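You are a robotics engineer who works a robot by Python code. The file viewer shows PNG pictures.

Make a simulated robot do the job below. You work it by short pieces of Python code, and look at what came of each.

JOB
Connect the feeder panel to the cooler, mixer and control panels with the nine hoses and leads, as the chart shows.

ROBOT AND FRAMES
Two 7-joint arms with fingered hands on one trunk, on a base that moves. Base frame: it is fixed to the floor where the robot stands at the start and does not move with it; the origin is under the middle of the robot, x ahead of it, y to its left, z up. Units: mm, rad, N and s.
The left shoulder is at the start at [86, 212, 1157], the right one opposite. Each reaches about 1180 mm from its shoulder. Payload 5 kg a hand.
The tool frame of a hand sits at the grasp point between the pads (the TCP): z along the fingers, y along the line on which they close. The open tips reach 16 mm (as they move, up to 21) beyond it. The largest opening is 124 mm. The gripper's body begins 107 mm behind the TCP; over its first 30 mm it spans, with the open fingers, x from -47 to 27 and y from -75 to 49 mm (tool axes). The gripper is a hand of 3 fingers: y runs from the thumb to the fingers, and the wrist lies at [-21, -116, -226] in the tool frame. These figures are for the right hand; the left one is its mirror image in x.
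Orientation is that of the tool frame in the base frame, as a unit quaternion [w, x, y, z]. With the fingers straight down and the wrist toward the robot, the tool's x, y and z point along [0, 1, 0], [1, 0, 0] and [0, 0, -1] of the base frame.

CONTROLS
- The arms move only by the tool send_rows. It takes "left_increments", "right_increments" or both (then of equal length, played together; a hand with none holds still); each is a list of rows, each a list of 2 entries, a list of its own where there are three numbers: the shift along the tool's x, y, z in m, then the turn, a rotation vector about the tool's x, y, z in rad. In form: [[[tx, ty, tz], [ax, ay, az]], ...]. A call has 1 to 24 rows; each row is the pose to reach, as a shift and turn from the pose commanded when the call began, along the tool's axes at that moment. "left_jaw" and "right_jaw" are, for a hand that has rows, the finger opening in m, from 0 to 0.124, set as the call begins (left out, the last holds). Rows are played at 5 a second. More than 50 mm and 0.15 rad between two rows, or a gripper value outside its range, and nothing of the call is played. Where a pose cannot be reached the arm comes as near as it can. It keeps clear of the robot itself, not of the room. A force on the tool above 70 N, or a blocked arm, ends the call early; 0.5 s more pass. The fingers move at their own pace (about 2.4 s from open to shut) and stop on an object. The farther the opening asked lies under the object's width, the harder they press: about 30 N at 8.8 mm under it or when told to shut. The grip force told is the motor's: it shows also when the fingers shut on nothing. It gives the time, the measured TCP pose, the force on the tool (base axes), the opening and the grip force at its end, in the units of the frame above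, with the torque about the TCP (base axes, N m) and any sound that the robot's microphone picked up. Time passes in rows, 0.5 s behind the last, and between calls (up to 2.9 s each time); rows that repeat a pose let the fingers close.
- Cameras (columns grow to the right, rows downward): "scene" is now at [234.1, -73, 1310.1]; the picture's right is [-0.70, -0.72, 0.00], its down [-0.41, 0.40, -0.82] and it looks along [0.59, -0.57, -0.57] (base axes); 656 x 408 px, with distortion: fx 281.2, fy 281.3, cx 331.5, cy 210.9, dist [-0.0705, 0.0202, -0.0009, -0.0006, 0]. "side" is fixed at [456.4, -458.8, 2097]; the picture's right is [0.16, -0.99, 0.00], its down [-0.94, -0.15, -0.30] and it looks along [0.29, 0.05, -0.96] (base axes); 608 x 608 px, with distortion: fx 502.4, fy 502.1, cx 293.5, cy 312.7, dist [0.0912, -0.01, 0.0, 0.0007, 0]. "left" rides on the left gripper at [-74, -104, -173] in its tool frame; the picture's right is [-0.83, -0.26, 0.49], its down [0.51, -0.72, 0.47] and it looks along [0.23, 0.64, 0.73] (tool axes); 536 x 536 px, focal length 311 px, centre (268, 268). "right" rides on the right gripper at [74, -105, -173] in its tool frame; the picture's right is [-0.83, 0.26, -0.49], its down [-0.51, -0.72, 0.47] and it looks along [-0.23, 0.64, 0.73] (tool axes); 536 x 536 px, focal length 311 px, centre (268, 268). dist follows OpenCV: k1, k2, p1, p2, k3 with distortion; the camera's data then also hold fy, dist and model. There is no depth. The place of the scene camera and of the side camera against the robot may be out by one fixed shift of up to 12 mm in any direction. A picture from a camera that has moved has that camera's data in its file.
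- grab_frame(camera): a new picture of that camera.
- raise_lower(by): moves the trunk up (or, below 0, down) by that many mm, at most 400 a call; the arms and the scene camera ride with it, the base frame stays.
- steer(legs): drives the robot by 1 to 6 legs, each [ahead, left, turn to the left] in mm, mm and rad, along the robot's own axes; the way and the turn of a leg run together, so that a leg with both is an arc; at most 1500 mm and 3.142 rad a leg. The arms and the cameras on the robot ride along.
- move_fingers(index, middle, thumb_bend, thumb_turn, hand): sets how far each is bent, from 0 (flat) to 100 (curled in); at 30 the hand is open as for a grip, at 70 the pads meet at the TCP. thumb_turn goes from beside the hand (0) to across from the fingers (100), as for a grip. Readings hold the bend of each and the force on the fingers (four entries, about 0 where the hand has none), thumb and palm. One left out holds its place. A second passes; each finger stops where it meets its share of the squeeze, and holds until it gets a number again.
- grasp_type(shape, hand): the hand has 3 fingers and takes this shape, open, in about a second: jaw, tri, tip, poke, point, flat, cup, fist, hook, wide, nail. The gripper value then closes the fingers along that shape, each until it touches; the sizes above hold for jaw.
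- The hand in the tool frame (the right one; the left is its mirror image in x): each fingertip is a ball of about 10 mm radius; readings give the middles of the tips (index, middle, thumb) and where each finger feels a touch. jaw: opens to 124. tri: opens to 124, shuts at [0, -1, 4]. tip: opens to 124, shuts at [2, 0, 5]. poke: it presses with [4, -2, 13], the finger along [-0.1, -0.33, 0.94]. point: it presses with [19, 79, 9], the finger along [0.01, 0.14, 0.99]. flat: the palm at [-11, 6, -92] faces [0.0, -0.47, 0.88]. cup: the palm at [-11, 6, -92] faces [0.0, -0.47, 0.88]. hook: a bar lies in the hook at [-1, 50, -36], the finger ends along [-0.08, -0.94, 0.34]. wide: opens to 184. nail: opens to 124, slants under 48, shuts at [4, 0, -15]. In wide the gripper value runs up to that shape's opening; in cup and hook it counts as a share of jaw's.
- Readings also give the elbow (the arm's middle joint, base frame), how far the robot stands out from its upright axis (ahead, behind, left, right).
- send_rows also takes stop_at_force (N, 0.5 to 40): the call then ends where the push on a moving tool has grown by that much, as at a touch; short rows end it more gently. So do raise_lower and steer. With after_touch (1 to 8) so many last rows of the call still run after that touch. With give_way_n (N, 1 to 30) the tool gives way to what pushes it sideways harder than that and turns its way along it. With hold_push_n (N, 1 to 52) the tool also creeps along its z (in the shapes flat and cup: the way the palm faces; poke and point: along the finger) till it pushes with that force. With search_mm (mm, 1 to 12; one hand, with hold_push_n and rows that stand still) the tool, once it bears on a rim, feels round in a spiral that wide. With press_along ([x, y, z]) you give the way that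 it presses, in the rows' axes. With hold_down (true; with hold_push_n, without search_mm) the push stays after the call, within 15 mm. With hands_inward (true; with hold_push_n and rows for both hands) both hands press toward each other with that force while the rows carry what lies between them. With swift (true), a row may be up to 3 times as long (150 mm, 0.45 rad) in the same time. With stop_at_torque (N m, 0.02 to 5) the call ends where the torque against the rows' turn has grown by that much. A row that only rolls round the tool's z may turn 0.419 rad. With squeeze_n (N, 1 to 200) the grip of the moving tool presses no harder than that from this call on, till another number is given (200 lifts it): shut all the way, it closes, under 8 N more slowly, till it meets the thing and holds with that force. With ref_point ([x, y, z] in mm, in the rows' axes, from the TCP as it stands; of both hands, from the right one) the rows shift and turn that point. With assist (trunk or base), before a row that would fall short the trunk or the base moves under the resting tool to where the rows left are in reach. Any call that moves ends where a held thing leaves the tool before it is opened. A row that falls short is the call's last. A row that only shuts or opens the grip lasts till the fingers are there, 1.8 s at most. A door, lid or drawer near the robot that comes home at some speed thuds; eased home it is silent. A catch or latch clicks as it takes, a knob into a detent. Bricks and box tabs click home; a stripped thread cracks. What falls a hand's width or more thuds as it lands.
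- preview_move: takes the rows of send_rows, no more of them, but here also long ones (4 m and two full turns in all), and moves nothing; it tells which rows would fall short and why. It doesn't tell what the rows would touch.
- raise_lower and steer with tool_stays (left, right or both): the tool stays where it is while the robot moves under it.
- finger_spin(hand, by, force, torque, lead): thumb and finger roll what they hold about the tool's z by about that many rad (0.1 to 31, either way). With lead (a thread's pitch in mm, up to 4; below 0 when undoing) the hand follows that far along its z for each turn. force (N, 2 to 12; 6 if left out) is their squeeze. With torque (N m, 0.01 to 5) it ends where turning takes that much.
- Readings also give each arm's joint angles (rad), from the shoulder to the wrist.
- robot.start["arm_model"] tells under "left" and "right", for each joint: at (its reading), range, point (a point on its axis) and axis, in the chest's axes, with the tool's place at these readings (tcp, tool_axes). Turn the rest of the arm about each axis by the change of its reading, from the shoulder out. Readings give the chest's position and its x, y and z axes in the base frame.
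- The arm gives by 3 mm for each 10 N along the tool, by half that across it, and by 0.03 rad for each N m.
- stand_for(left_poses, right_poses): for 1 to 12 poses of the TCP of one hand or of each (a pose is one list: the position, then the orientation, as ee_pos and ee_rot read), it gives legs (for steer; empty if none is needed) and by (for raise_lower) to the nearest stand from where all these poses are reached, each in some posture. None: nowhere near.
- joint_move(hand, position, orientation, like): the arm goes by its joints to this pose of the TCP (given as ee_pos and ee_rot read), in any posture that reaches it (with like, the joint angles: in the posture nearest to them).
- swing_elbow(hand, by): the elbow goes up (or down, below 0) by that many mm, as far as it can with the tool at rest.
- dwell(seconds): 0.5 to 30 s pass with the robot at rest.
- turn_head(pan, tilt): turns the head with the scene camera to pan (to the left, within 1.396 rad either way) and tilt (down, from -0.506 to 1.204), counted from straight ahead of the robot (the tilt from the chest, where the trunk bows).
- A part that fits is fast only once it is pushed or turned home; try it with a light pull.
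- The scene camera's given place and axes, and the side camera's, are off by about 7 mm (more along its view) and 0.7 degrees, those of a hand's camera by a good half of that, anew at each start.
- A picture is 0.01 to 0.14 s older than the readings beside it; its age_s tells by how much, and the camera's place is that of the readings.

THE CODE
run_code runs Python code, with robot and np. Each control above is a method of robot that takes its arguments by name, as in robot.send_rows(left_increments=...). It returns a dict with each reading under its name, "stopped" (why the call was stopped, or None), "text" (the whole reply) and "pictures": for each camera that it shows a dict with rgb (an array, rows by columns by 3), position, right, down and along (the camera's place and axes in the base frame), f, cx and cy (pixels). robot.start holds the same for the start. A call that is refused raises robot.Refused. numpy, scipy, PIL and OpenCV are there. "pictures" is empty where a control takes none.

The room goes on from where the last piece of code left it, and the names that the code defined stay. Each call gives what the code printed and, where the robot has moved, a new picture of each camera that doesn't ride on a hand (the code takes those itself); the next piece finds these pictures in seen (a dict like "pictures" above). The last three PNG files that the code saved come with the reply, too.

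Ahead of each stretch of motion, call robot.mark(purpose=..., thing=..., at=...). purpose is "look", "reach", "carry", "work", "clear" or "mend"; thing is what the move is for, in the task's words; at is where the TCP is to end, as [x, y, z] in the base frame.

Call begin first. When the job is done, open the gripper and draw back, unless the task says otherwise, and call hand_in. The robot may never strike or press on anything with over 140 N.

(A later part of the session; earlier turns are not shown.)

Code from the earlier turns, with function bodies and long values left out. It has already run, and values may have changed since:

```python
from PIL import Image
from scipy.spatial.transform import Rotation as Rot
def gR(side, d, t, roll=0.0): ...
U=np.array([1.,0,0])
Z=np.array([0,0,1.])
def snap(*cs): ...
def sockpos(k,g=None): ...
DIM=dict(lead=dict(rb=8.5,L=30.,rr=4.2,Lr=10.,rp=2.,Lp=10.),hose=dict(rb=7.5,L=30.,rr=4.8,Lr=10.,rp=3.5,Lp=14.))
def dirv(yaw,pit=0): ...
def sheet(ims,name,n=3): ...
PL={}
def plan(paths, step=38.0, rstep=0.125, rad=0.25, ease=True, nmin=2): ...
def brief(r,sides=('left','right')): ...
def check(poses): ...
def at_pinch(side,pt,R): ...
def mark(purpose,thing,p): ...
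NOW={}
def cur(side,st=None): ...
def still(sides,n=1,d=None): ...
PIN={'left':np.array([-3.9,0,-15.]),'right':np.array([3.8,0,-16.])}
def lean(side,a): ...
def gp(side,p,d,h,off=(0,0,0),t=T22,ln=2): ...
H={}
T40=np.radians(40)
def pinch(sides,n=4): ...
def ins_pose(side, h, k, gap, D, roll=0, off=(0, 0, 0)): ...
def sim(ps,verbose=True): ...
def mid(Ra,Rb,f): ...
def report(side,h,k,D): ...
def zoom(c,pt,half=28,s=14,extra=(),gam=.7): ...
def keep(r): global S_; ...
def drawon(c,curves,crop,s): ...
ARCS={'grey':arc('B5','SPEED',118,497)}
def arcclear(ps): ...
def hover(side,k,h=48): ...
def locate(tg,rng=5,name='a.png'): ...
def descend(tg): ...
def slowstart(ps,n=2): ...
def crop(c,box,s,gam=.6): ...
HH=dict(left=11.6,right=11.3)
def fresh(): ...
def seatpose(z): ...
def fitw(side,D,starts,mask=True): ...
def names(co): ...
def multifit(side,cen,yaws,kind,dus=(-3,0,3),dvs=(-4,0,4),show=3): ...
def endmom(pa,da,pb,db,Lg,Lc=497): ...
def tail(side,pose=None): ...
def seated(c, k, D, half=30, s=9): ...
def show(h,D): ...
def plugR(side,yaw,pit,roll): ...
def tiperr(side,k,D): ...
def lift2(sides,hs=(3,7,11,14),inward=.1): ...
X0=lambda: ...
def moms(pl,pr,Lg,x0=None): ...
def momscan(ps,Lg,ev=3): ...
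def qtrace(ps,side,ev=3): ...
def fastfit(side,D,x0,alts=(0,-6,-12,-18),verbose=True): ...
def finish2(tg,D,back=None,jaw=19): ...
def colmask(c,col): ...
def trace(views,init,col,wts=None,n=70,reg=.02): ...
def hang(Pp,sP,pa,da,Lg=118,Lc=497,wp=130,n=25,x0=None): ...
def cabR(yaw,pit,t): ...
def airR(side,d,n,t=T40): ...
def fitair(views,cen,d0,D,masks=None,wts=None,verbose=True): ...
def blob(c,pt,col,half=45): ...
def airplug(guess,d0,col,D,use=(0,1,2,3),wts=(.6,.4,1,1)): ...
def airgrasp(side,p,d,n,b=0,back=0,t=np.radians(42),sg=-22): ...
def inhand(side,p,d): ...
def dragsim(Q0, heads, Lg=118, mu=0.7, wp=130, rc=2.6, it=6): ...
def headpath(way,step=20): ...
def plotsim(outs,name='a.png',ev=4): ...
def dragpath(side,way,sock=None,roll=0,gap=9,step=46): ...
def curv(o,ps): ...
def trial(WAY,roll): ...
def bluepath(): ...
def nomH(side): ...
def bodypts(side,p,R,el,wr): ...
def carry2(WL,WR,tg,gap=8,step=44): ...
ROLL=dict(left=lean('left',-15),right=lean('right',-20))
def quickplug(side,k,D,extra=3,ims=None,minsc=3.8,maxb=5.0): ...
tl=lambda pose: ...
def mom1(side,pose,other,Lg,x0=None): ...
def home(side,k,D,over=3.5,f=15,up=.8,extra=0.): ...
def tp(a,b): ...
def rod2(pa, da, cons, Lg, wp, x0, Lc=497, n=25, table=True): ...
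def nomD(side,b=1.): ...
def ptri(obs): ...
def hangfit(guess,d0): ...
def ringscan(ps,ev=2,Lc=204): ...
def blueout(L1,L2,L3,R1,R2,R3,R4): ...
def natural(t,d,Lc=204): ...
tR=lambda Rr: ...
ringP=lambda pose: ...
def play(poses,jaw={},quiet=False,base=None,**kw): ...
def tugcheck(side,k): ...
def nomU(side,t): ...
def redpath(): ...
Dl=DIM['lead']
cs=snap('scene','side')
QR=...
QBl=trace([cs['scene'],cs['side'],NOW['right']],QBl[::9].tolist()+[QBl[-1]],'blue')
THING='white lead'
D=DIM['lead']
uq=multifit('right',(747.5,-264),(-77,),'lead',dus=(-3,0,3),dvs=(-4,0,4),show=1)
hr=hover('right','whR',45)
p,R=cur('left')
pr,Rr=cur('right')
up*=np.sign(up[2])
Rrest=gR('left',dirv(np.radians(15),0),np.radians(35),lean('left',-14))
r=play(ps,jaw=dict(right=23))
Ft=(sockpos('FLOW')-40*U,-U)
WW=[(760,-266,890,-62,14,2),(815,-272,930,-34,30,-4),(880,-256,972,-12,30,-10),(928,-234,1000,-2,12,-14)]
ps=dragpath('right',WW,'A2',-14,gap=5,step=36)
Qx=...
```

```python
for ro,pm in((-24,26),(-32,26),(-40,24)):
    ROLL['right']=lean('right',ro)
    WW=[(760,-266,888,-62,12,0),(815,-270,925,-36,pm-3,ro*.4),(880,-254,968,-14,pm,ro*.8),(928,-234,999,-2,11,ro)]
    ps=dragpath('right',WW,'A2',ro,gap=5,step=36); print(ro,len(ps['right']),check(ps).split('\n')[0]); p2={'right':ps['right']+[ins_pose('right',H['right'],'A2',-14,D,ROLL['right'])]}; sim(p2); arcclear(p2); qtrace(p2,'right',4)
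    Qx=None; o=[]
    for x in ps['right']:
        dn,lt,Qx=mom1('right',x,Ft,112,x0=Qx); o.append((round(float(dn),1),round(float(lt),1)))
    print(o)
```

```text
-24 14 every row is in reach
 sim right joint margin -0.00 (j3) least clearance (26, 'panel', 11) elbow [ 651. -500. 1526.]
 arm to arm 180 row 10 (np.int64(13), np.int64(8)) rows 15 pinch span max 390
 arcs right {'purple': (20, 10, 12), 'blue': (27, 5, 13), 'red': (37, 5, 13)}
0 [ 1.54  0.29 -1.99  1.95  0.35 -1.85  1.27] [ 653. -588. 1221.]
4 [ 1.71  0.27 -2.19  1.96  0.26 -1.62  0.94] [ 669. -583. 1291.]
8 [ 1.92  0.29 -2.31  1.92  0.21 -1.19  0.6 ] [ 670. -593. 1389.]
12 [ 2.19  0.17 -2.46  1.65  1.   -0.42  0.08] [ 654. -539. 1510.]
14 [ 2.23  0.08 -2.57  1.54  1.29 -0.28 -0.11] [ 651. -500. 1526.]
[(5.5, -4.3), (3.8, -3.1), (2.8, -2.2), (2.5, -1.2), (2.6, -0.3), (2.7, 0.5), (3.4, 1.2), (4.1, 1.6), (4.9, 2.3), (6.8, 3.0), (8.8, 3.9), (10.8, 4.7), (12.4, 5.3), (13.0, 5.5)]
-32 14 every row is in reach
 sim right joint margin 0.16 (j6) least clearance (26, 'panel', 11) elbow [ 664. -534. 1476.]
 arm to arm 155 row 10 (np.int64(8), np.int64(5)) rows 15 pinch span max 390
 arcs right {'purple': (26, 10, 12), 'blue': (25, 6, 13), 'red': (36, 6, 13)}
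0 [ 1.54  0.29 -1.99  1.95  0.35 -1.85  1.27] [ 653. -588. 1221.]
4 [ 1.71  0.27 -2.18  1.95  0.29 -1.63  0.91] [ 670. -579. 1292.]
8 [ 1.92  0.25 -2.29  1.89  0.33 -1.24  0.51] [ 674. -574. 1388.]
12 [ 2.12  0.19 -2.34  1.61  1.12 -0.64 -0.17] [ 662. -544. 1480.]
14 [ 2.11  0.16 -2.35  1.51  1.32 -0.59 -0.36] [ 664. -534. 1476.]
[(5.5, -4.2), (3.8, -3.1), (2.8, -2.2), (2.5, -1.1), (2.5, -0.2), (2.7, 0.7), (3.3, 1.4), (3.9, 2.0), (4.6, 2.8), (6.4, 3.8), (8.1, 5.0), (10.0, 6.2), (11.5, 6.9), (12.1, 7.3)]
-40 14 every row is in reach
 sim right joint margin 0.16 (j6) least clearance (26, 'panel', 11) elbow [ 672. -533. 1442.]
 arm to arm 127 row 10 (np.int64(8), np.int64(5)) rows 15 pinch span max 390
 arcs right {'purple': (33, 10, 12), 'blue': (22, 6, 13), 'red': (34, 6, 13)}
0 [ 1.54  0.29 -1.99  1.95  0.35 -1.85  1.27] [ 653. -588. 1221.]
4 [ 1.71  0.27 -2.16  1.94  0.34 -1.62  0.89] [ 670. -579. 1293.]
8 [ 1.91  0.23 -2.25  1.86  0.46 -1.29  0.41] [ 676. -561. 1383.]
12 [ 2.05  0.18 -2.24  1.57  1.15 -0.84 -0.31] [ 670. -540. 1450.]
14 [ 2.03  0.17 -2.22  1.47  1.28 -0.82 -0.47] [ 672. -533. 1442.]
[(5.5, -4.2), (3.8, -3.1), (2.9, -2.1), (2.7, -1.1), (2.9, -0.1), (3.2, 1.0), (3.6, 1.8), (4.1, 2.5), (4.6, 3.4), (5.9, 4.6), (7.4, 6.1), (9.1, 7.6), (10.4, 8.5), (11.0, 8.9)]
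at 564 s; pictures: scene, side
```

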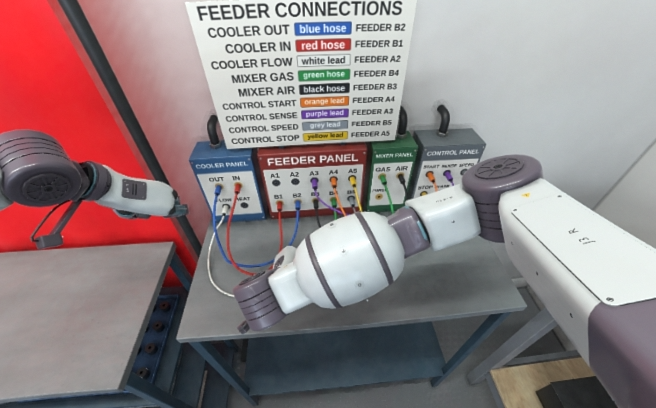

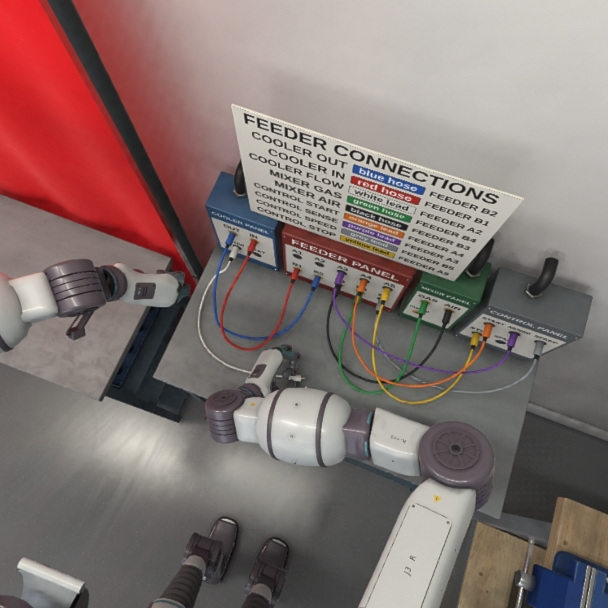

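```python
mark('reach',THING,gp('right',*PL['whR'],HH['right'],t=T40,ln=4)[0])
r=descend(dict(right='whR'))
pinch(('right',),2)
mark('carry',THING,sockpos('A2')-U*25)
p,R=cur('right'); pt=p+R@PIN['right']; d=PL['whR'][1]; ax=np.cross(d,Z)
r=play({'right':[at_pinch('right',pt+Z*h+U*h*.15,(Rot.from_rotvec(Z*np.radians(max(0,h-3)*.3))*Rot.from_rotvec(ax*np.radians(max(0,h-3)*.6))).as_matrix()@R) for h in(3,7,11,14)]})
H['right']=fastfit('right',D,X0(),alts=(2,-3)); sheet([show(H['right'],D)],'a.png')
```

```text
t 566.1 stopped None {}
  >> right joints allow a turn about the tool's z of: [1.396, -4.363]
  right pinch [ 744.51 -258.62  862.6 ] F [-0.38 -0.6   1.7 ] gap 20.9 grip 0.0 ff [0.0, 0.1, 0.0, 0.0, 2.0, 0.1] elb [ 642. -588. 1199.] q [ 1.49  0.29 -1.99  1.91  0.33 -1.82  1.33]
t 566.6 stopped None {}
  >> right joints allow a turn about the tool's z of: [1.396, -4.363]
  right pinch [ 743.95 -259.07  861.96] F [0.42 0.4  1.4 ] gap 22.5 grip 0.0 ff [0.0, 0.0, 0.0, 0.0, 1.3, 0.0] elb [ 642. -588. 1199.] q [ 1.48  0.29 -1.99  1.91  0.33 -1.82  1.33]
 tips right [array([ 765.14, -253.41,  860.72]), array([ 722.96, -266.11,  862.79])] touch [None, None, array([ 730.11, -264.39,  848.82])]
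t 567.8 stopped None {}
  >> right joints allow a turn about the tool's z of: [1.396, -4.363]
  right pinch [ 744.24 -259.26  862.33] F [0.71 0.05 2.4 ] gap 10.2 grip 5.0 ff [4.8, 0.0, 0.1, 0.0, 2.4, 0.0] elb [ 642. -588. 1199.] q [ 1.49  0.29 -1.99  1.91  0.33 -1.82  1.33]
 tips right [array([ 756.4 , -254.76,  861.11]), array([ 726.91, -263.82,  861.96])] touch [array([ 750.08, -258.36,  855.85]), None, array([ 735.36, -261.22,  860.39])]
t 569.0 stopped None {}
  >> right joints allow a turn about the tool's z of: [0.175, -4.189]
  right pinch [ 746.94 -260.14  875.4 ] F [ 0.45  0.3  -0.9 ] gap 8.4 grip 2.9 ff [3.2, 0.1, 0.0, 0.0, 2.9, 0.0] elb [ 652. -574. 1208.] q [ 1.51  0.26 -2.03  1.91  0.3  -1.87  1.26]
right s -22.4 y 0.9 below 3.9 slant 38.8 yaw 0.8 scores [(39, np.float64(5.3)), (39, np.float64(5.3))]
at 569 s; pictures: scene, side, a.png
```

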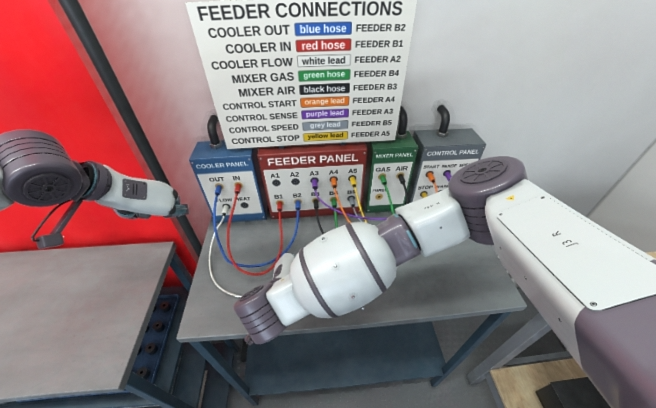

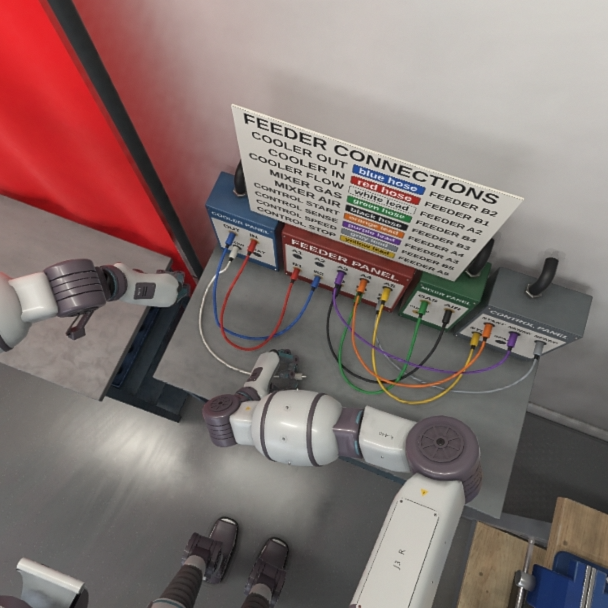

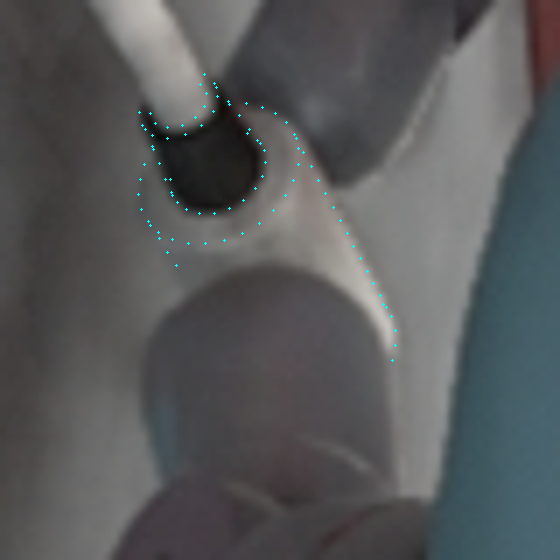

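```python
ro=-30; ROLL['right']=lean('right',ro)
WW=[(762,-266,890,-61,14,0),(815,-270,925,-36,24,ro*.4),(880,-254,968,-14,27,ro*.8),(928,-234,999,-2,11,ro)]
ps=slowstart(dragpath('right',WW,'A2',ro,gap=5,step=36),2); t=check(ps).split('\n')[0]; print(len(ps['right']),t); sim(ps); ims=[]; ok=False
if 'every row' in t:
    mark('carry',THING,ps['right'][-1][0]); r=play(ps,jaw=dict(right=0),squeeze_n=200)
    if not r['stopped']:
        ok=quickplug('right','A2',D,ims=ims,maxb=5.3,minsc=4.2)
        if ok: ok=tugcheck('right','A2'); print('stayed home',ok)
        elif tiperr('right','A2',D)[0]<2 and S_['right_finger_gap']>2:
            mark('mend',THING,(790,-266,872)); play(plan({'right':[at_pinch('right',x[:3],plugR('right',*x[3:])) for x in WW[2:0:-1]+[(790,-266,872,-45,6,0)]]},step=40))
print(ok)
if ims: sheet([show(h,D) for h in ims],'a.png')
Image.fromarray(np.hstack([NOW['left']['rgb'],NOW['right']['rgb']])).save('b.png')
```

```text
15 every row is in reach
 sim right joint margin 0.13 (j6) least clearance (39, 'table', 11) elbow [ 660. -537. 1489.]
 arm to arm 160 row 11 (np.int64(8), np.int64(5)) rows 15 pinch span max 395
t 572.5 stopped None {}
  >> right joints allow a turn about the tool's z of: [3.142, -2.793]
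  right pinch [ 953.24 -225.17 1005.55] F [-0.29  0.86 -0.9 ] gap 5.2 grip 17.3 ff [24.7, 0.0, 0.1, 0.0, 23.9, 0.0] elb [ 665. -579. 1433.] q [ 2.    0.27 -2.17  1.57  1.16 -0.73 -0.33]
right s -21.9 y 0.4 below 4.9 slant 36.6 yaw -0.7 scores [(38, np.float64(6.5)), (37, np.float64(6.5)), (37, np.float64(6.5))]
  right A2 tip-socket [-7.32  0.92 -0.16] yaw -0.3 pitch 2.7
t 574.7 stopped stopped in row 6 (right hand): the force on the tool changed by as much as was asked; the commanded pose now lies on the row's line, as far along as the tool got {}
  >> right joints allow a turn about the tool's z of: [3.665, -2.793]
  >> stopped in row 6 (right hand): the force on the tool changed by as much as was asked; the commanded pose now lies on the row's line, as far along as the tool got
  right pinch [ 963.26 -226.82 1007.88] F [-1.02  0.9  -0.1 ] gap 5.7 grip 23.2 ff [20.5, 0.0, 0.0, 0.0, 19.0, 0.1] elb [ 665. -577. 1430.] q [ 2.    0.26 -2.15  1.52  1.28 -0.73 -0.45]
  right A2 tip-socket [ 2.51 -0.73  0.61] yaw -0.3 pitch -0.0
right s -21.9 y 1.1 below 4.9 slant 34.9 yaw -0.9 scores [(35, np.float64(6.0)), (35, np.float64(6.0)), (16, np.float64(4.0))]
  right A2 tip-socket [ 2.34 -0.44  1.73] yaw 0.4 pitch 1.5
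t 576.3 stopped stopped in row 3 (right hand): the force on the tool changed by as much as was asked; the commanded pose now lies on the row's line, as far along as the tool got {}
  >> right joints allow a turn about the tool's z of: [3.665, -2.618]
  >> stopped in row 3 (right hand): the force on the tool changed by as much as was asked; the commanded pose now lies on the row's line, as far along as the tool got
  right pinch [ 965.38 -227.41 1007.86] F [ 0.34 -0.13 -0.2 ] gap 5.2 grip 22.6 ff [17.9, 0.0, 0.0, 0.0, 19.1, 0.0] elb [ 664. -571. 1429.] q [ 1.99  0.26 -2.15  1.49  1.34 -0.74 -0.49]
  right A2 tip-socket [ 4.32 -1.33  0.9 ] yaw -0.1 pitch -0.0
False
at 576 s; pictures: scene, side, a.png, b.png
```

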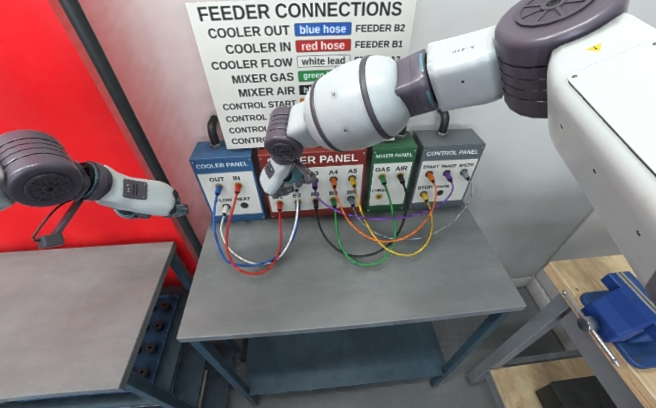

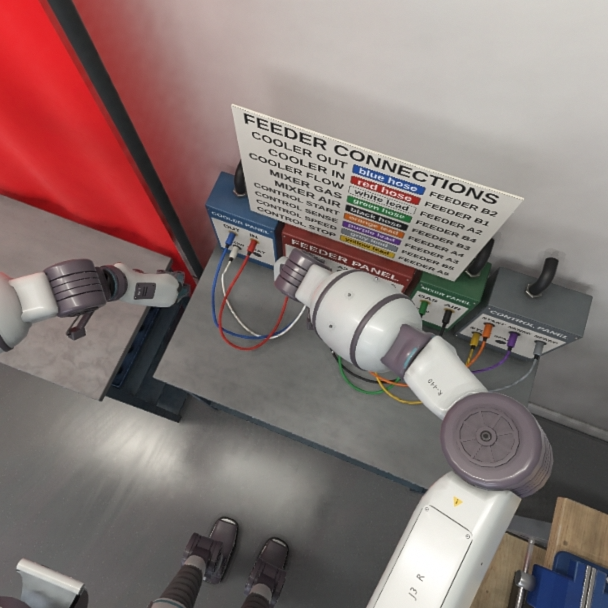

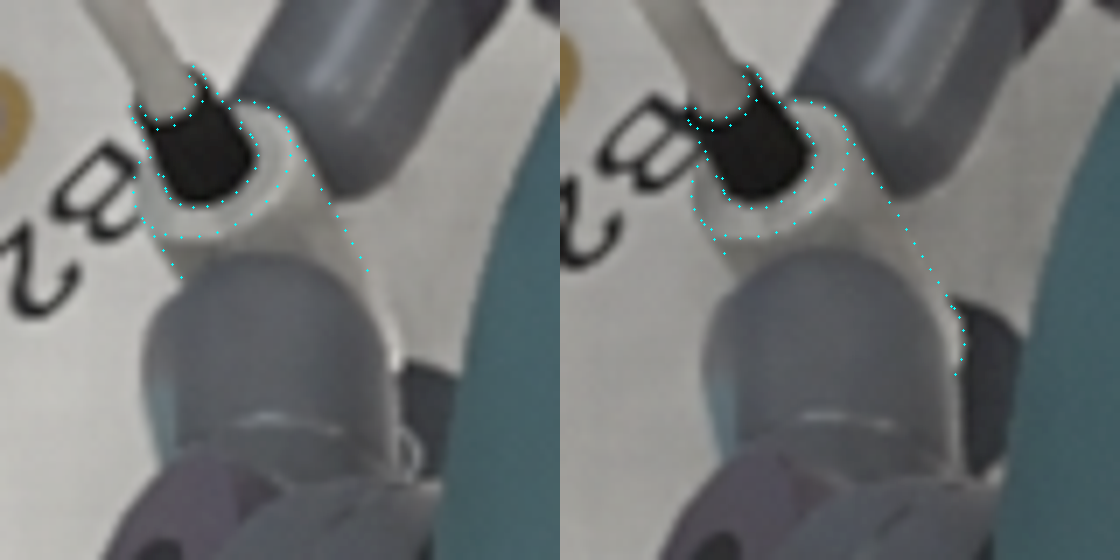

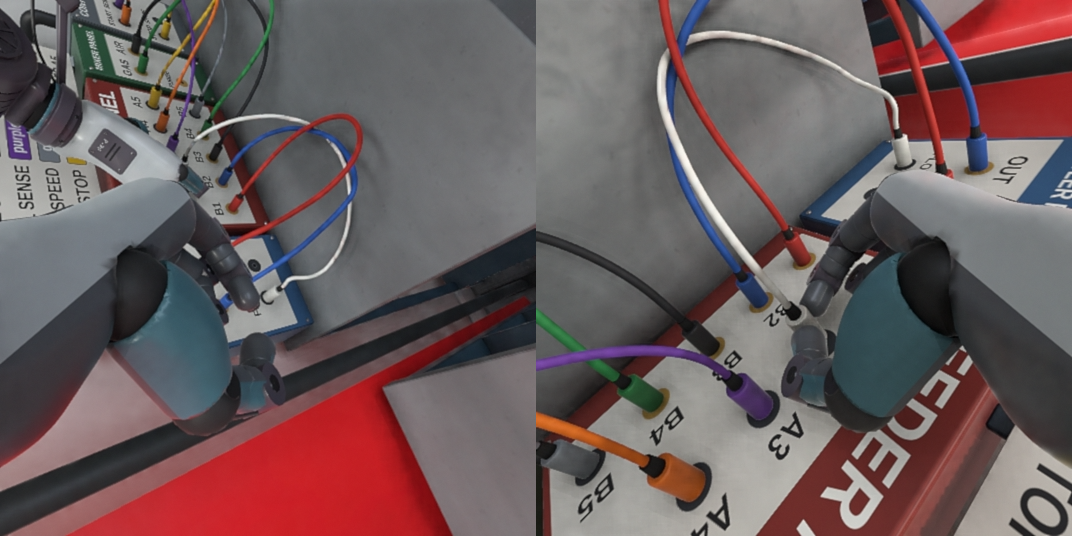

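```python
fresh(); H['right']=fastfit('right',D,H['right']['x'],alts=(0,-5)); report('right',H['right'],'A2',D); e=tiperr('right','A2',D); ims=[H['right']]; ok=False
if e[0]>2.5 and np.hypot(e[1],e[2])<3:
    mark('work',THING,cur('right')[0]+U*11)
    r=home('right','A2',D,extra=3,f=18,over=5)
    H['right']=fastfit('right',D,H['right']['x'],alts=(0,-4)); report('right',H['right'],'A2',D); ims.append(H['right'])
    if 'snap' in str(r.get('heard','')): ok=tugcheck('right','A2'); print('stayed home',ok); ims.append(H['right'])
sheet([show(h,D) for h in ims],'a.png')
```

```text
right s -22.0 y 0.6 below 6.3 slant 28.6 yaw 1.5 scores [(37, np.float64(4.2)), (29, np.float64(6.4))]
  right A2 tip-socket [5.23 0.68 2.02] yaw 5.2 pitch 4.2
t 577.8 stopped None {}
  >> right joints allow a turn about the tool's z of: [3.84, -2.618]
  right pinch [ 970.42 -225.48 1008.12] F [-14.19   0.26   2.3 ] gap 4.1 grip 30.3 ff [30.8, 0.1, 0.1, 0.1, 31.0, 0.0] elb [ 667. -573. 1426.] q [ 1.99  0.26 -2.15  1.5   1.28 -0.72 -0.48]
  right A2 tip-socket [10.49  3.52  3.51] yaw 6.8 pitch 6.4
right s -19.2 y 1.0 below 7.2 slant 30.4 yaw 0.7 scores [(30, np.float64(6.3)), (30, np.float64(6.3))]
  right A2 tip-socket [8.27 1.12 1.63] yaw 5.2 pitch 5.4
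at 578 s; pictures: scene, side, a.png
```

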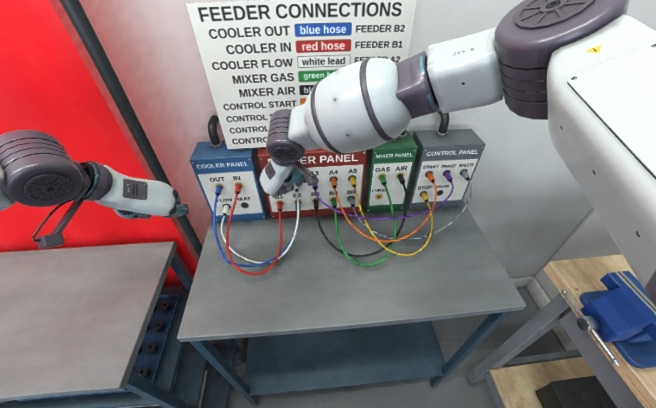

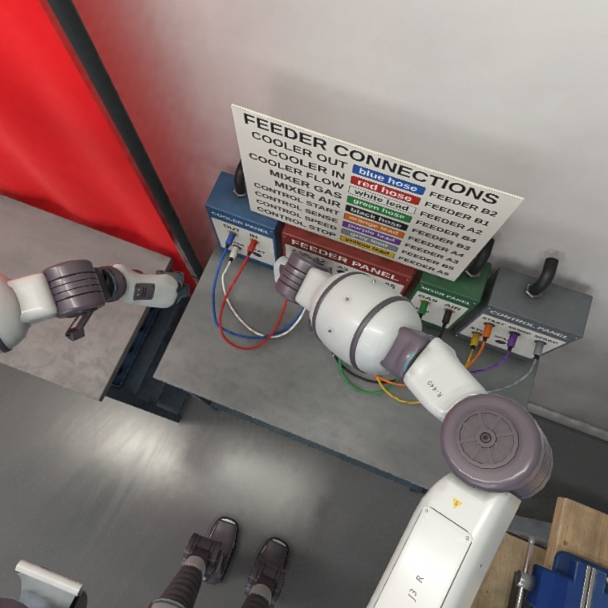

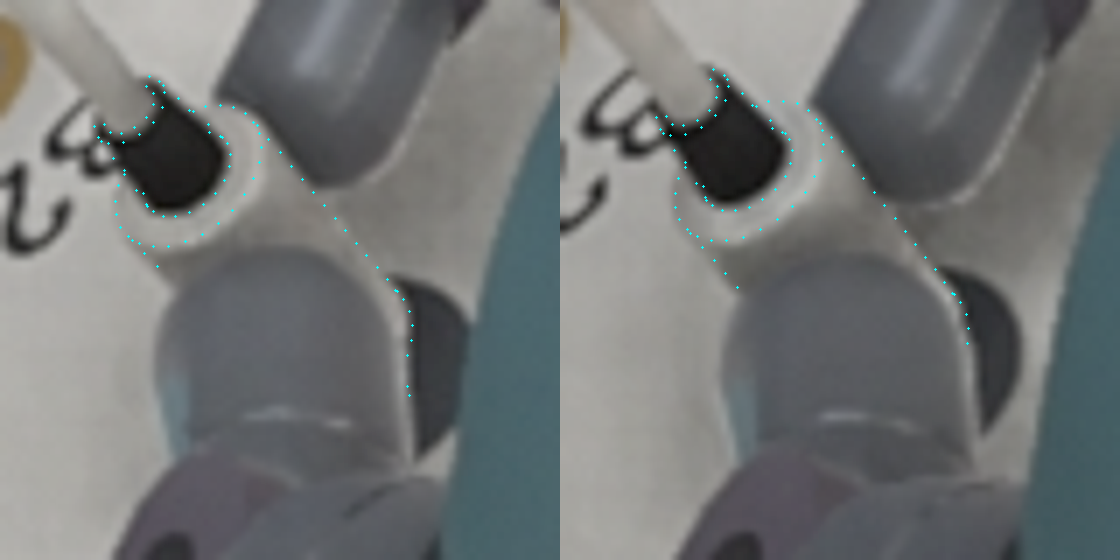

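```python
p,R=cur('right'); mark('mend',THING,p); pP=p+R@H['right']['a']; dP=R@H['right']['d']
r=play({'right':[(p-U*.6,R)]*3},jaw=dict(right=19))
if r['right_finger_gap']<15: r=keep(robot.send_rows(**still(('right',),1))); brief(r,['right'])
x_=inhand('right',pP,dP); hR=fastfit('right',D,x_,alts=(0,-4,-8)); report('right',hR,'A2',D)
fresh(); p,R=cur('right'); c0=p+R@(hR['a']-15*hR['d'])
sheet([show(hR,D),zoom(NOW['left'],c0,20,14),NOW['right']['rgb']],'a.png')
```

```text
t 580.4 stopped None {}
  >> right joints allow a turn about the tool's z of: [3.84, -2.793]
  right pinch [ 975.39 -226.42 1006.4 ] F [ 0.   0.  -0.2] gap 20.9 grip 0.1 ff [0.0, 0.0, 0.0, 0.0, 0.1, 0.1] elb [ 666. -575. 1426.] q [ 1.98  0.26 -2.15  1.49  1.28 -0.72 -0.49]
s -13.6 y -2.3 below 6.4 slant 30.4 yaw 0.7
right s -14.9 y 0.1 below 7.6 slant 31.1 yaw -0.9 scores [(31, np.float64(5.9)), (31, np.float64(5.8)), (22, np.float64(4.1))]
  right A2 tip-socket [ 9.58  1.9  -0.35] yaw 3.5 pitch 5.6
at 580 s; pictures: scene, side, a.png
```

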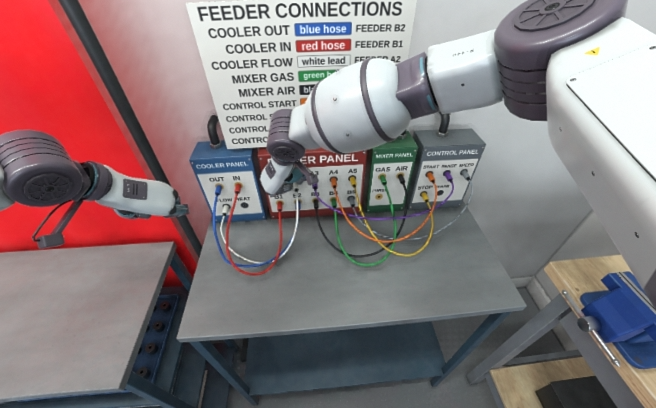

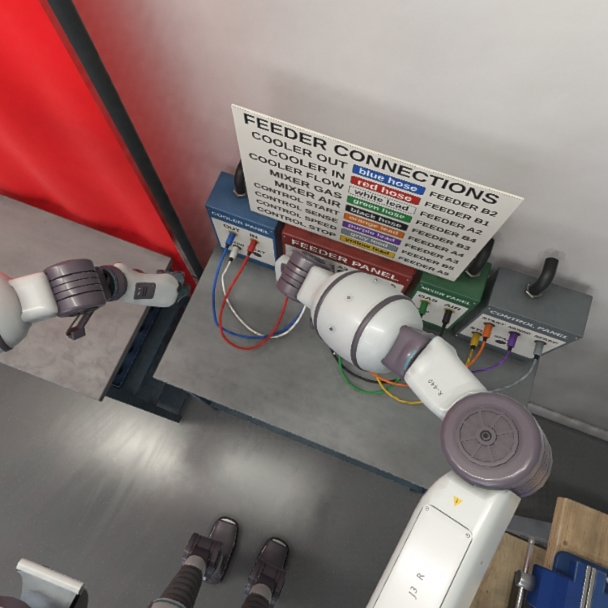

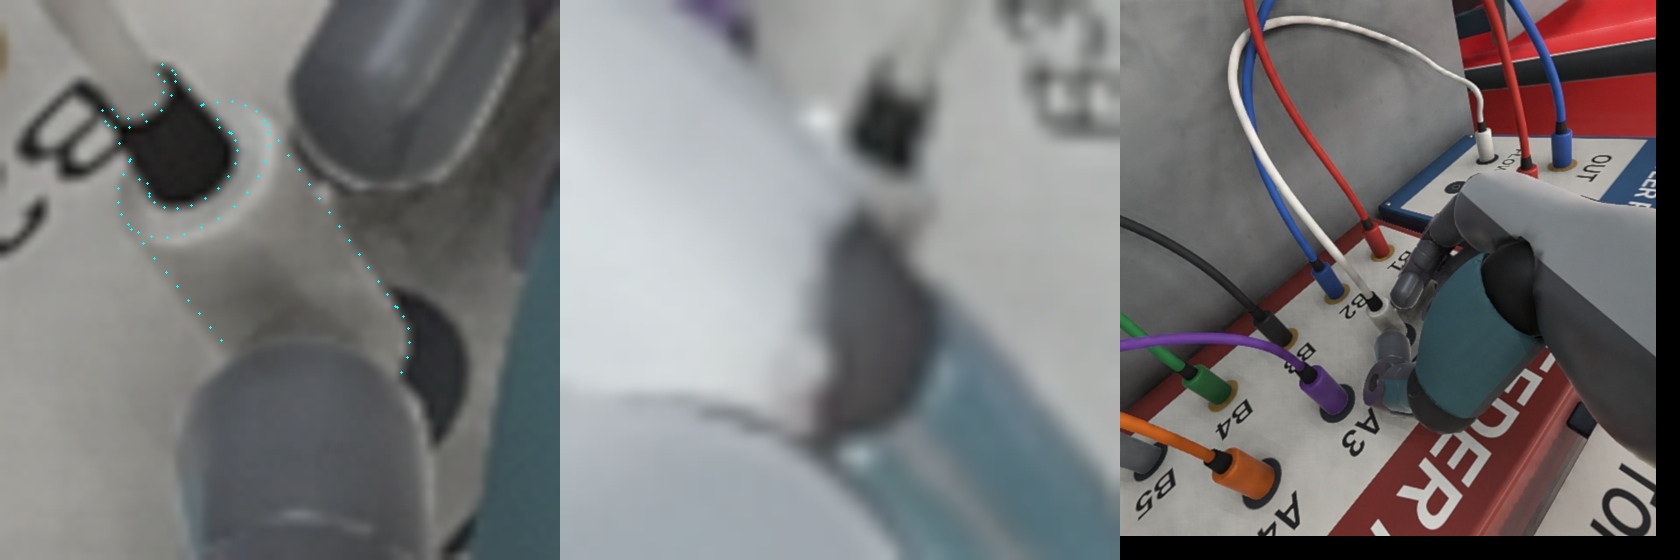

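```python
p,R=cur('right'); pP=p+R@hR['a']; dP=R@hR['d']; nP=np.cross(R[:,1],dP); nP*=np.sign(nP@R[:,2])
g=airgrasp('right',pP,dP,nP,b=.3,t=np.radians(36),sg=-22); ps=plan({'right':[g]},step=4,rstep=.04); sim(ps); arcclear(ps); mark('mend',THING,g[0])
r=play(ps); x_=inhand('right',pP,dP); hR=fastfit('right',D,x_,alts=(0,-3,3)); report('right',hR,'A2',D); ims=[hR]
if abs(hR['x'][2])<2.5 and abs(hR['x'][1])<3 and tiperr('right','A2',D) is not None:
    r=keep(robot.send_rows(**still(('right',),3),right_jaw=0,squeeze_n=200)); brief(r,['right'])
    H['right']=fastfit('right',D,hR['x'],alts=(0,-3,3)); report('right',H['right'],'A2',D); ims.append(H['right'])
sheet([show(h,D) for h in ims],'a.png')
```

```text
sim right joint margin 0.40 (j3) least clearance (25, 'panel', 11) elbow [ 665. -586. 1423.]
 arm to arm 181 row 3 (np.int64(8), np.int64(5)) rows 4 pinch span max 357
 arcs right {'purple': (21, 3, 12)}
t 581.6 stopped None {}
  >> right joints allow a turn about the tool's z of: [4.189, -2.967]
  right pinch [ 968.83 -230.83  999.11] F [ 0.12 -0.08  0.3 ] gap 20.8 grip 0.1 ff [0.0, 0.0, 0.0, 0.0, 0.0, 0.0] elb [ 668. -588. 1422.] q [ 1.98  0.29 -2.16  1.56  1.07 -0.7  -0.35]
s -22.3 y 0.2 below -0.0 slant 36.3 yaw -0.1
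right s -22.7 y 0.6 below -0.7 slant 37.5 yaw 0.4 scores [(37, np.float64(5.9)), (37, np.float64(5.9)), (38, np.float64(5.9))]
  right A2 tip-socket [ 9.95  2.54 -0.74] yaw 3.3 pitch 4.4
t 583.2 stopped None {}
  >> right joints allow a turn about the tool's z of: [4.189, -2.967]
  right pinch [ 969.5  -231.24  999.63] F [ 1.31 -0.84  0.5 ] gap 8.8 grip 29.8 ff [25.0, 0.1, 0.0, 0.0, 26.3, 0.1] elb [ 668. -586. 1421.] q [ 1.98  0.29 -2.16  1.56  1.08 -0.7  -0.35]
right s -20.4 y 1.2 below -2.9 slant 39.6 yaw -0.7 scores [(40, np.float64(5.8)), (31, np.float64(4.0)), (40, np.float64(5.8))]
  right A2 tip-socket [7.27 1.2  0.72] yaw 1.2 pitch 3.1
at 583 s; pictures: scene, side, a.png
```

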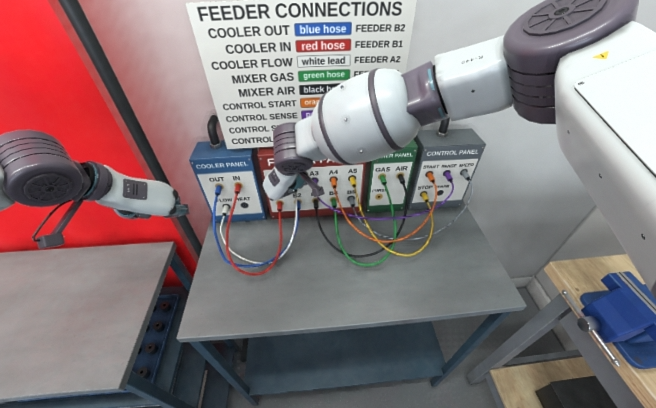

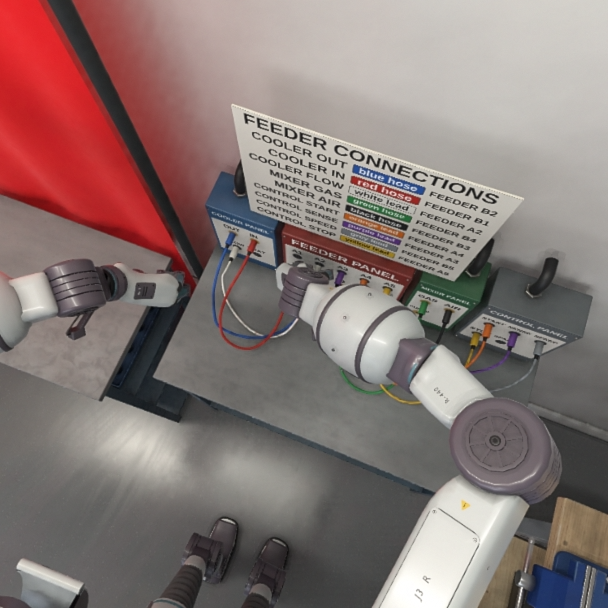

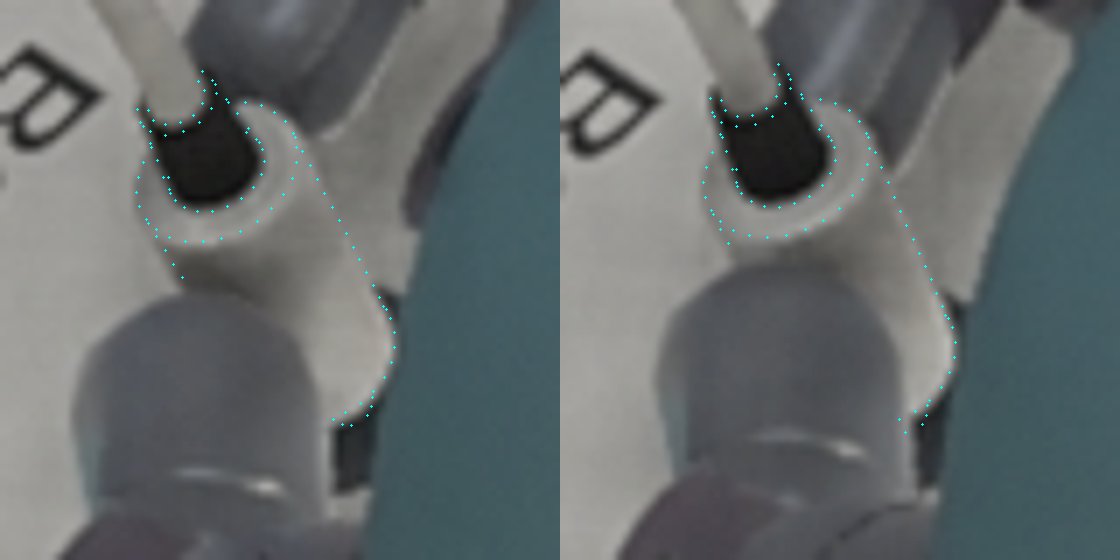

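```python
import inspect
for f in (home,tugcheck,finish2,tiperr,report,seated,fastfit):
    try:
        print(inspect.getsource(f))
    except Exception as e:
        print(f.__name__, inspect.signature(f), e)
print(cur('right'))
print(H['right'])
```

```text
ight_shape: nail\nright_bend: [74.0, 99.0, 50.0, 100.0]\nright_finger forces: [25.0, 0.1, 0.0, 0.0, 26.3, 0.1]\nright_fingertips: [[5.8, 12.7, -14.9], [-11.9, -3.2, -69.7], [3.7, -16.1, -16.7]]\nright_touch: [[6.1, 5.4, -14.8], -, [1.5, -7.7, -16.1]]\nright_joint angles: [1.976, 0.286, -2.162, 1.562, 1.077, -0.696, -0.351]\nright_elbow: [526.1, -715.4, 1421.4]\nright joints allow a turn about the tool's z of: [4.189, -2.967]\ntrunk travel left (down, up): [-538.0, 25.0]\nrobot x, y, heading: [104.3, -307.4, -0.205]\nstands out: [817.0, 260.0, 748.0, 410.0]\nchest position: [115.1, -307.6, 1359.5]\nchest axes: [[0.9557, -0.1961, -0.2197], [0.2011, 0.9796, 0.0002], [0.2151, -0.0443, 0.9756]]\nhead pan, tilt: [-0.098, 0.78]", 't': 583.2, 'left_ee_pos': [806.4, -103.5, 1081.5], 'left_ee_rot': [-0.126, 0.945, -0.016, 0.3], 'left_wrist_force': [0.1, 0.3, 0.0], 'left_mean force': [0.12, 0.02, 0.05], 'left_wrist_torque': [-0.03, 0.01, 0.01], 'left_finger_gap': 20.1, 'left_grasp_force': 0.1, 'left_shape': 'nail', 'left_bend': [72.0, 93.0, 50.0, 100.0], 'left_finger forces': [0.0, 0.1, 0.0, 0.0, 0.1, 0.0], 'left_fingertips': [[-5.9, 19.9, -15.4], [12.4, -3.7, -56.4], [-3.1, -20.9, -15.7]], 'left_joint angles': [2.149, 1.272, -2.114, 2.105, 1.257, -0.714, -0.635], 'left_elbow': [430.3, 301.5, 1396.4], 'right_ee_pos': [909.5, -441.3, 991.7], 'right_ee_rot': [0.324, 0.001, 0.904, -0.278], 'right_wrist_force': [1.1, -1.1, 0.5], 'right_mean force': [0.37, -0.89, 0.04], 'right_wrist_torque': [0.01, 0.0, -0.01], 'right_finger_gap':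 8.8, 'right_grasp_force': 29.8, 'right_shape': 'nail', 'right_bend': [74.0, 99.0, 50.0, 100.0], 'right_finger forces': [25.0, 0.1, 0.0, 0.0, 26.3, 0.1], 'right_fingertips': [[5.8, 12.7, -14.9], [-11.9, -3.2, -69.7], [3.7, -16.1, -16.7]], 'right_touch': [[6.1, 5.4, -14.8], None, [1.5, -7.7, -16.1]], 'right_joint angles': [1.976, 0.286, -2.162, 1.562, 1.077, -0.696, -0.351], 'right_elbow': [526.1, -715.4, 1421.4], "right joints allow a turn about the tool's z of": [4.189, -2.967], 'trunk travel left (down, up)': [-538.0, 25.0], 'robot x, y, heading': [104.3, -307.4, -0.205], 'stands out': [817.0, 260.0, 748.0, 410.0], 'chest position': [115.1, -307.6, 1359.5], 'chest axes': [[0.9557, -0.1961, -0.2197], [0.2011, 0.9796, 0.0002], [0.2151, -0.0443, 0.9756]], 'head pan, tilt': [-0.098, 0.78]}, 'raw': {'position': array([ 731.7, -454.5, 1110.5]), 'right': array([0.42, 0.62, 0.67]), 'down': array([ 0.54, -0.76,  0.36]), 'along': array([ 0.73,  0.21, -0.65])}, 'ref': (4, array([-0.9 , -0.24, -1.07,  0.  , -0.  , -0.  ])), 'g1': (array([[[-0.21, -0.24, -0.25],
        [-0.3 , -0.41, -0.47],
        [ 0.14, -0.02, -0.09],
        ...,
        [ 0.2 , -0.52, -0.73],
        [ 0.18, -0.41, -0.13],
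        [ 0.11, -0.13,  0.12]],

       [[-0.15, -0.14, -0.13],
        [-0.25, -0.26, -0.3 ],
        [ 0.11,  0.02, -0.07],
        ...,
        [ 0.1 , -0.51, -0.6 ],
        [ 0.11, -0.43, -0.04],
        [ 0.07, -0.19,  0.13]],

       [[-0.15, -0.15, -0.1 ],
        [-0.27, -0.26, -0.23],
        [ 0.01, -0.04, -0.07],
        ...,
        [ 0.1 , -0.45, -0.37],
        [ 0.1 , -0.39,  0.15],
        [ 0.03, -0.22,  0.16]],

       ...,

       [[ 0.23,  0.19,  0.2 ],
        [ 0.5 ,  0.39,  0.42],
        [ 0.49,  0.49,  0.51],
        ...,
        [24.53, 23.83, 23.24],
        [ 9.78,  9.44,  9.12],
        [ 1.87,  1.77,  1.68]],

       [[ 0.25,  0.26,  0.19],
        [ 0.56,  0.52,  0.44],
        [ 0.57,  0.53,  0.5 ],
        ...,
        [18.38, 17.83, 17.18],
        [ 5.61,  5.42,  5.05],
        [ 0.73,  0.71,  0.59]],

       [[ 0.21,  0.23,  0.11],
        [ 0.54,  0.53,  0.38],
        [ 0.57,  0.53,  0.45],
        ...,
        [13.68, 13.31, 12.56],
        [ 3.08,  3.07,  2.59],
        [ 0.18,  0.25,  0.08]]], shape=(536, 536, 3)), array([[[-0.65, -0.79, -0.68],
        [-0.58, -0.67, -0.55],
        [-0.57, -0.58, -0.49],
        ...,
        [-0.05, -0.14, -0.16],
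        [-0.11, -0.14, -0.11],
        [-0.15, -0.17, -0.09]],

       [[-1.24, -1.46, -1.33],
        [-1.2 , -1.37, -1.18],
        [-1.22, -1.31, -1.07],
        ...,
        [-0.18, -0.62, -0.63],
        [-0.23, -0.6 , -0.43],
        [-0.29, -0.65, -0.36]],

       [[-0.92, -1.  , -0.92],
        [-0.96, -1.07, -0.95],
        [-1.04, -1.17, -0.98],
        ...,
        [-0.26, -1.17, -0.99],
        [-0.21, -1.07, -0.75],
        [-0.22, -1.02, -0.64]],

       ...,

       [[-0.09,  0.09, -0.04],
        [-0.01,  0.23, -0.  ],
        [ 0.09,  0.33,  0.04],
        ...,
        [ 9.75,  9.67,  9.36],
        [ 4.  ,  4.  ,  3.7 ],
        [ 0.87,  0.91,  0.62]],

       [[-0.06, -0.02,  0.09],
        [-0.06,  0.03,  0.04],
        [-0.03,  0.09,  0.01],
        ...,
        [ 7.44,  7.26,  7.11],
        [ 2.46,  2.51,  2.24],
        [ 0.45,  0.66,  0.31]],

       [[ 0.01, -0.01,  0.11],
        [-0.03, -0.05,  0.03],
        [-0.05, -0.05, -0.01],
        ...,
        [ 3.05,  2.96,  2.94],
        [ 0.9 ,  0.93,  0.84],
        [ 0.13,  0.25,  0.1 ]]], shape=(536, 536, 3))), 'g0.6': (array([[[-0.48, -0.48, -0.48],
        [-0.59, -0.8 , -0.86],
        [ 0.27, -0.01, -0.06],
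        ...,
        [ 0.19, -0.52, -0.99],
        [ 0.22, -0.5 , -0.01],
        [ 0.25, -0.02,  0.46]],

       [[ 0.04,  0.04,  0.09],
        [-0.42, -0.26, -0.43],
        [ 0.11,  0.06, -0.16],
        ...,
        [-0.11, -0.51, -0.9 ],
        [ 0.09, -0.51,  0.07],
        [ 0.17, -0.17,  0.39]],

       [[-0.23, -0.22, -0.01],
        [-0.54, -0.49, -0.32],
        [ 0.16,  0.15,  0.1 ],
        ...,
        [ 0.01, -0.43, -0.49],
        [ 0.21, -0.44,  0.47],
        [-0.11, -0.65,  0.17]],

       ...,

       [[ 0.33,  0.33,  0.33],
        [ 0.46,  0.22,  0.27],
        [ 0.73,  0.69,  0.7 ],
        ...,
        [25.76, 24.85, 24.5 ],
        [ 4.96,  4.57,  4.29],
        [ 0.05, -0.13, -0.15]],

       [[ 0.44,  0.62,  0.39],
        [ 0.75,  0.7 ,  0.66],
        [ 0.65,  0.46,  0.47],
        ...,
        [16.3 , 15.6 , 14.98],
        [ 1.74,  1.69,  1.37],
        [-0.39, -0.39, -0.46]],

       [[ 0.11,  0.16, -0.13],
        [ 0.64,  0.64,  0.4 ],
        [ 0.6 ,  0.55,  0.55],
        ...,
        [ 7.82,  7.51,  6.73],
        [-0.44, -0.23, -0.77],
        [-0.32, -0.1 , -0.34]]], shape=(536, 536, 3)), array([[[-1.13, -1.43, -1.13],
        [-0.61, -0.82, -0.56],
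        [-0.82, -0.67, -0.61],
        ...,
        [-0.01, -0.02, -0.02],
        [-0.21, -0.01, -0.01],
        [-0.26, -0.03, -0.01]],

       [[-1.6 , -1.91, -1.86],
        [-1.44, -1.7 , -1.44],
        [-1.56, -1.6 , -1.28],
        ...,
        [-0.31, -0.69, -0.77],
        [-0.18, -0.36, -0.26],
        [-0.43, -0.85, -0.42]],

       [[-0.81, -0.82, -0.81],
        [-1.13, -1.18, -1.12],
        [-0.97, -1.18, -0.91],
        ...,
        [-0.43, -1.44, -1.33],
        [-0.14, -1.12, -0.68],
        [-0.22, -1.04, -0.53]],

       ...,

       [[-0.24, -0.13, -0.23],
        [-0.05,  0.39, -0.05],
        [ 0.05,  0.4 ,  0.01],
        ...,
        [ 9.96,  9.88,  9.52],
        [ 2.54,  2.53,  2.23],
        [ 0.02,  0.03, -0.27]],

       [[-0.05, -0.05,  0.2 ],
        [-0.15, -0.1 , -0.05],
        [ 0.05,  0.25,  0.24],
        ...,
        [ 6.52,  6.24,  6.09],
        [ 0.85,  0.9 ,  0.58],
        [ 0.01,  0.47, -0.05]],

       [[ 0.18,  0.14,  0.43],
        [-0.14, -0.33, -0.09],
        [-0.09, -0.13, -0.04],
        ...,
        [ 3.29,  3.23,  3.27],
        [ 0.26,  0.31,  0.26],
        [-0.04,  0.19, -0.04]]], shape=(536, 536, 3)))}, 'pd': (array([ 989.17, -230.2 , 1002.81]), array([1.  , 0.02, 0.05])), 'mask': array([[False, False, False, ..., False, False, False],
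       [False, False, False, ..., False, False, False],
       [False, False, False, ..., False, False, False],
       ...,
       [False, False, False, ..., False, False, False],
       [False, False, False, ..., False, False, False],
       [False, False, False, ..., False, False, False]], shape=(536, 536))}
at 583 s; pictures: none, as the robot has not moved
```

```python
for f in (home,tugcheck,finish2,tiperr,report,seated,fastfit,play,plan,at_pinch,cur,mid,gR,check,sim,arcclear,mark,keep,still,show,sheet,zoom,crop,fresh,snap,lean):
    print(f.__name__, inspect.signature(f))
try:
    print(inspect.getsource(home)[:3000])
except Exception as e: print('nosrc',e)
print(cur('right'))
print(list(H['right'].keys()), H['right']['x'], H['right']['pd'])
print(sockpos('A2'))
```

```text
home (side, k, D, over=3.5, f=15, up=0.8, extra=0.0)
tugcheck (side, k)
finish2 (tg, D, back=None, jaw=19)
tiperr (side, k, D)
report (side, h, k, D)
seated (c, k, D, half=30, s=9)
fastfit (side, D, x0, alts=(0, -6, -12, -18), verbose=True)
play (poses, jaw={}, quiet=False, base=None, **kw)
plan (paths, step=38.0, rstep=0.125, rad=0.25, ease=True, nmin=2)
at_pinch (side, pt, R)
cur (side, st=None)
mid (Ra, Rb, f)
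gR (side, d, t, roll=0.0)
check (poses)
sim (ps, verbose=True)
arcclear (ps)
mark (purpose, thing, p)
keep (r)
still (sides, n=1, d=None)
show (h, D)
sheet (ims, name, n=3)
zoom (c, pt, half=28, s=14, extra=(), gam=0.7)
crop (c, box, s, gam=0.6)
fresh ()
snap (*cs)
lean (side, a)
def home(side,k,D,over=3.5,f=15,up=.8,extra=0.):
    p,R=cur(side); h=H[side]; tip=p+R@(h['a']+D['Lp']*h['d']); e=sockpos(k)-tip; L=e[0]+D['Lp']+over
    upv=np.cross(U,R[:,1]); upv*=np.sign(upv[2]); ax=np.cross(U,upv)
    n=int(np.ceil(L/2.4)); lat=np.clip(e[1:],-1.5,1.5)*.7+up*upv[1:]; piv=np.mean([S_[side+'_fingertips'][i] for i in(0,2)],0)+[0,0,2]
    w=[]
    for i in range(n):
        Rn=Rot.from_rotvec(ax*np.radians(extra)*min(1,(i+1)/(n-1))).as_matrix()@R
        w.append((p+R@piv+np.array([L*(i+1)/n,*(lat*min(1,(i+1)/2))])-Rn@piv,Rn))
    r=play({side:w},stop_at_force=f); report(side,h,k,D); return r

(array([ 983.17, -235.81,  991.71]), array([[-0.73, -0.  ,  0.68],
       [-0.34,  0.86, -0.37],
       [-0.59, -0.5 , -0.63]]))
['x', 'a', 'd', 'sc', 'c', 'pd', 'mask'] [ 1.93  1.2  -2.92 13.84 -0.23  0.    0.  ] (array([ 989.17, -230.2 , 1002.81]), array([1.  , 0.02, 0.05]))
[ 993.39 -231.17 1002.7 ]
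at 583 s; pictures: none, as the robot has not moved
```

```python
D=DIM['lead']
p,R=cur('right')
mark('work',THING,p+U*9)
r=home('right','A2',D,over=5,f=18,up=1.5,extra=0)
print(r['stopped'], r.get('sound'), [l for l in r['text'].split('\n') if 'sound' in l.lower() or 'heard' in l.lower()])
print(r['right_wrist_force'], r['right_finger_gap'], r['right_grasp_force'])
```

```text
t 584.5 stopped None {'heard': 'snap'}
  >> right joints allow a turn about the tool's z of: [4.189, -2.793]
  >> heard: snap
  right pinch [ 975.04 -230.32 1000.35] F [-8.89 -1.96 -1.8 ] gap 9.6 grip 30.1 ff [27.6, 0.0, 0.0, 0.0, 28.5, 0.0] elb [ 667. -586. 1422.] q [ 1.97  0.28 -2.16  1.54  1.09 -0.69 -0.38]
  right A2 tip-socket [12.81  2.19  1.45] yaw 1.3 pitch 3.1
None None ['heard: snap']
[-9.1, 0.0, -1.8] 9.6 30.1
at 585 s; pictures: scene, side
```

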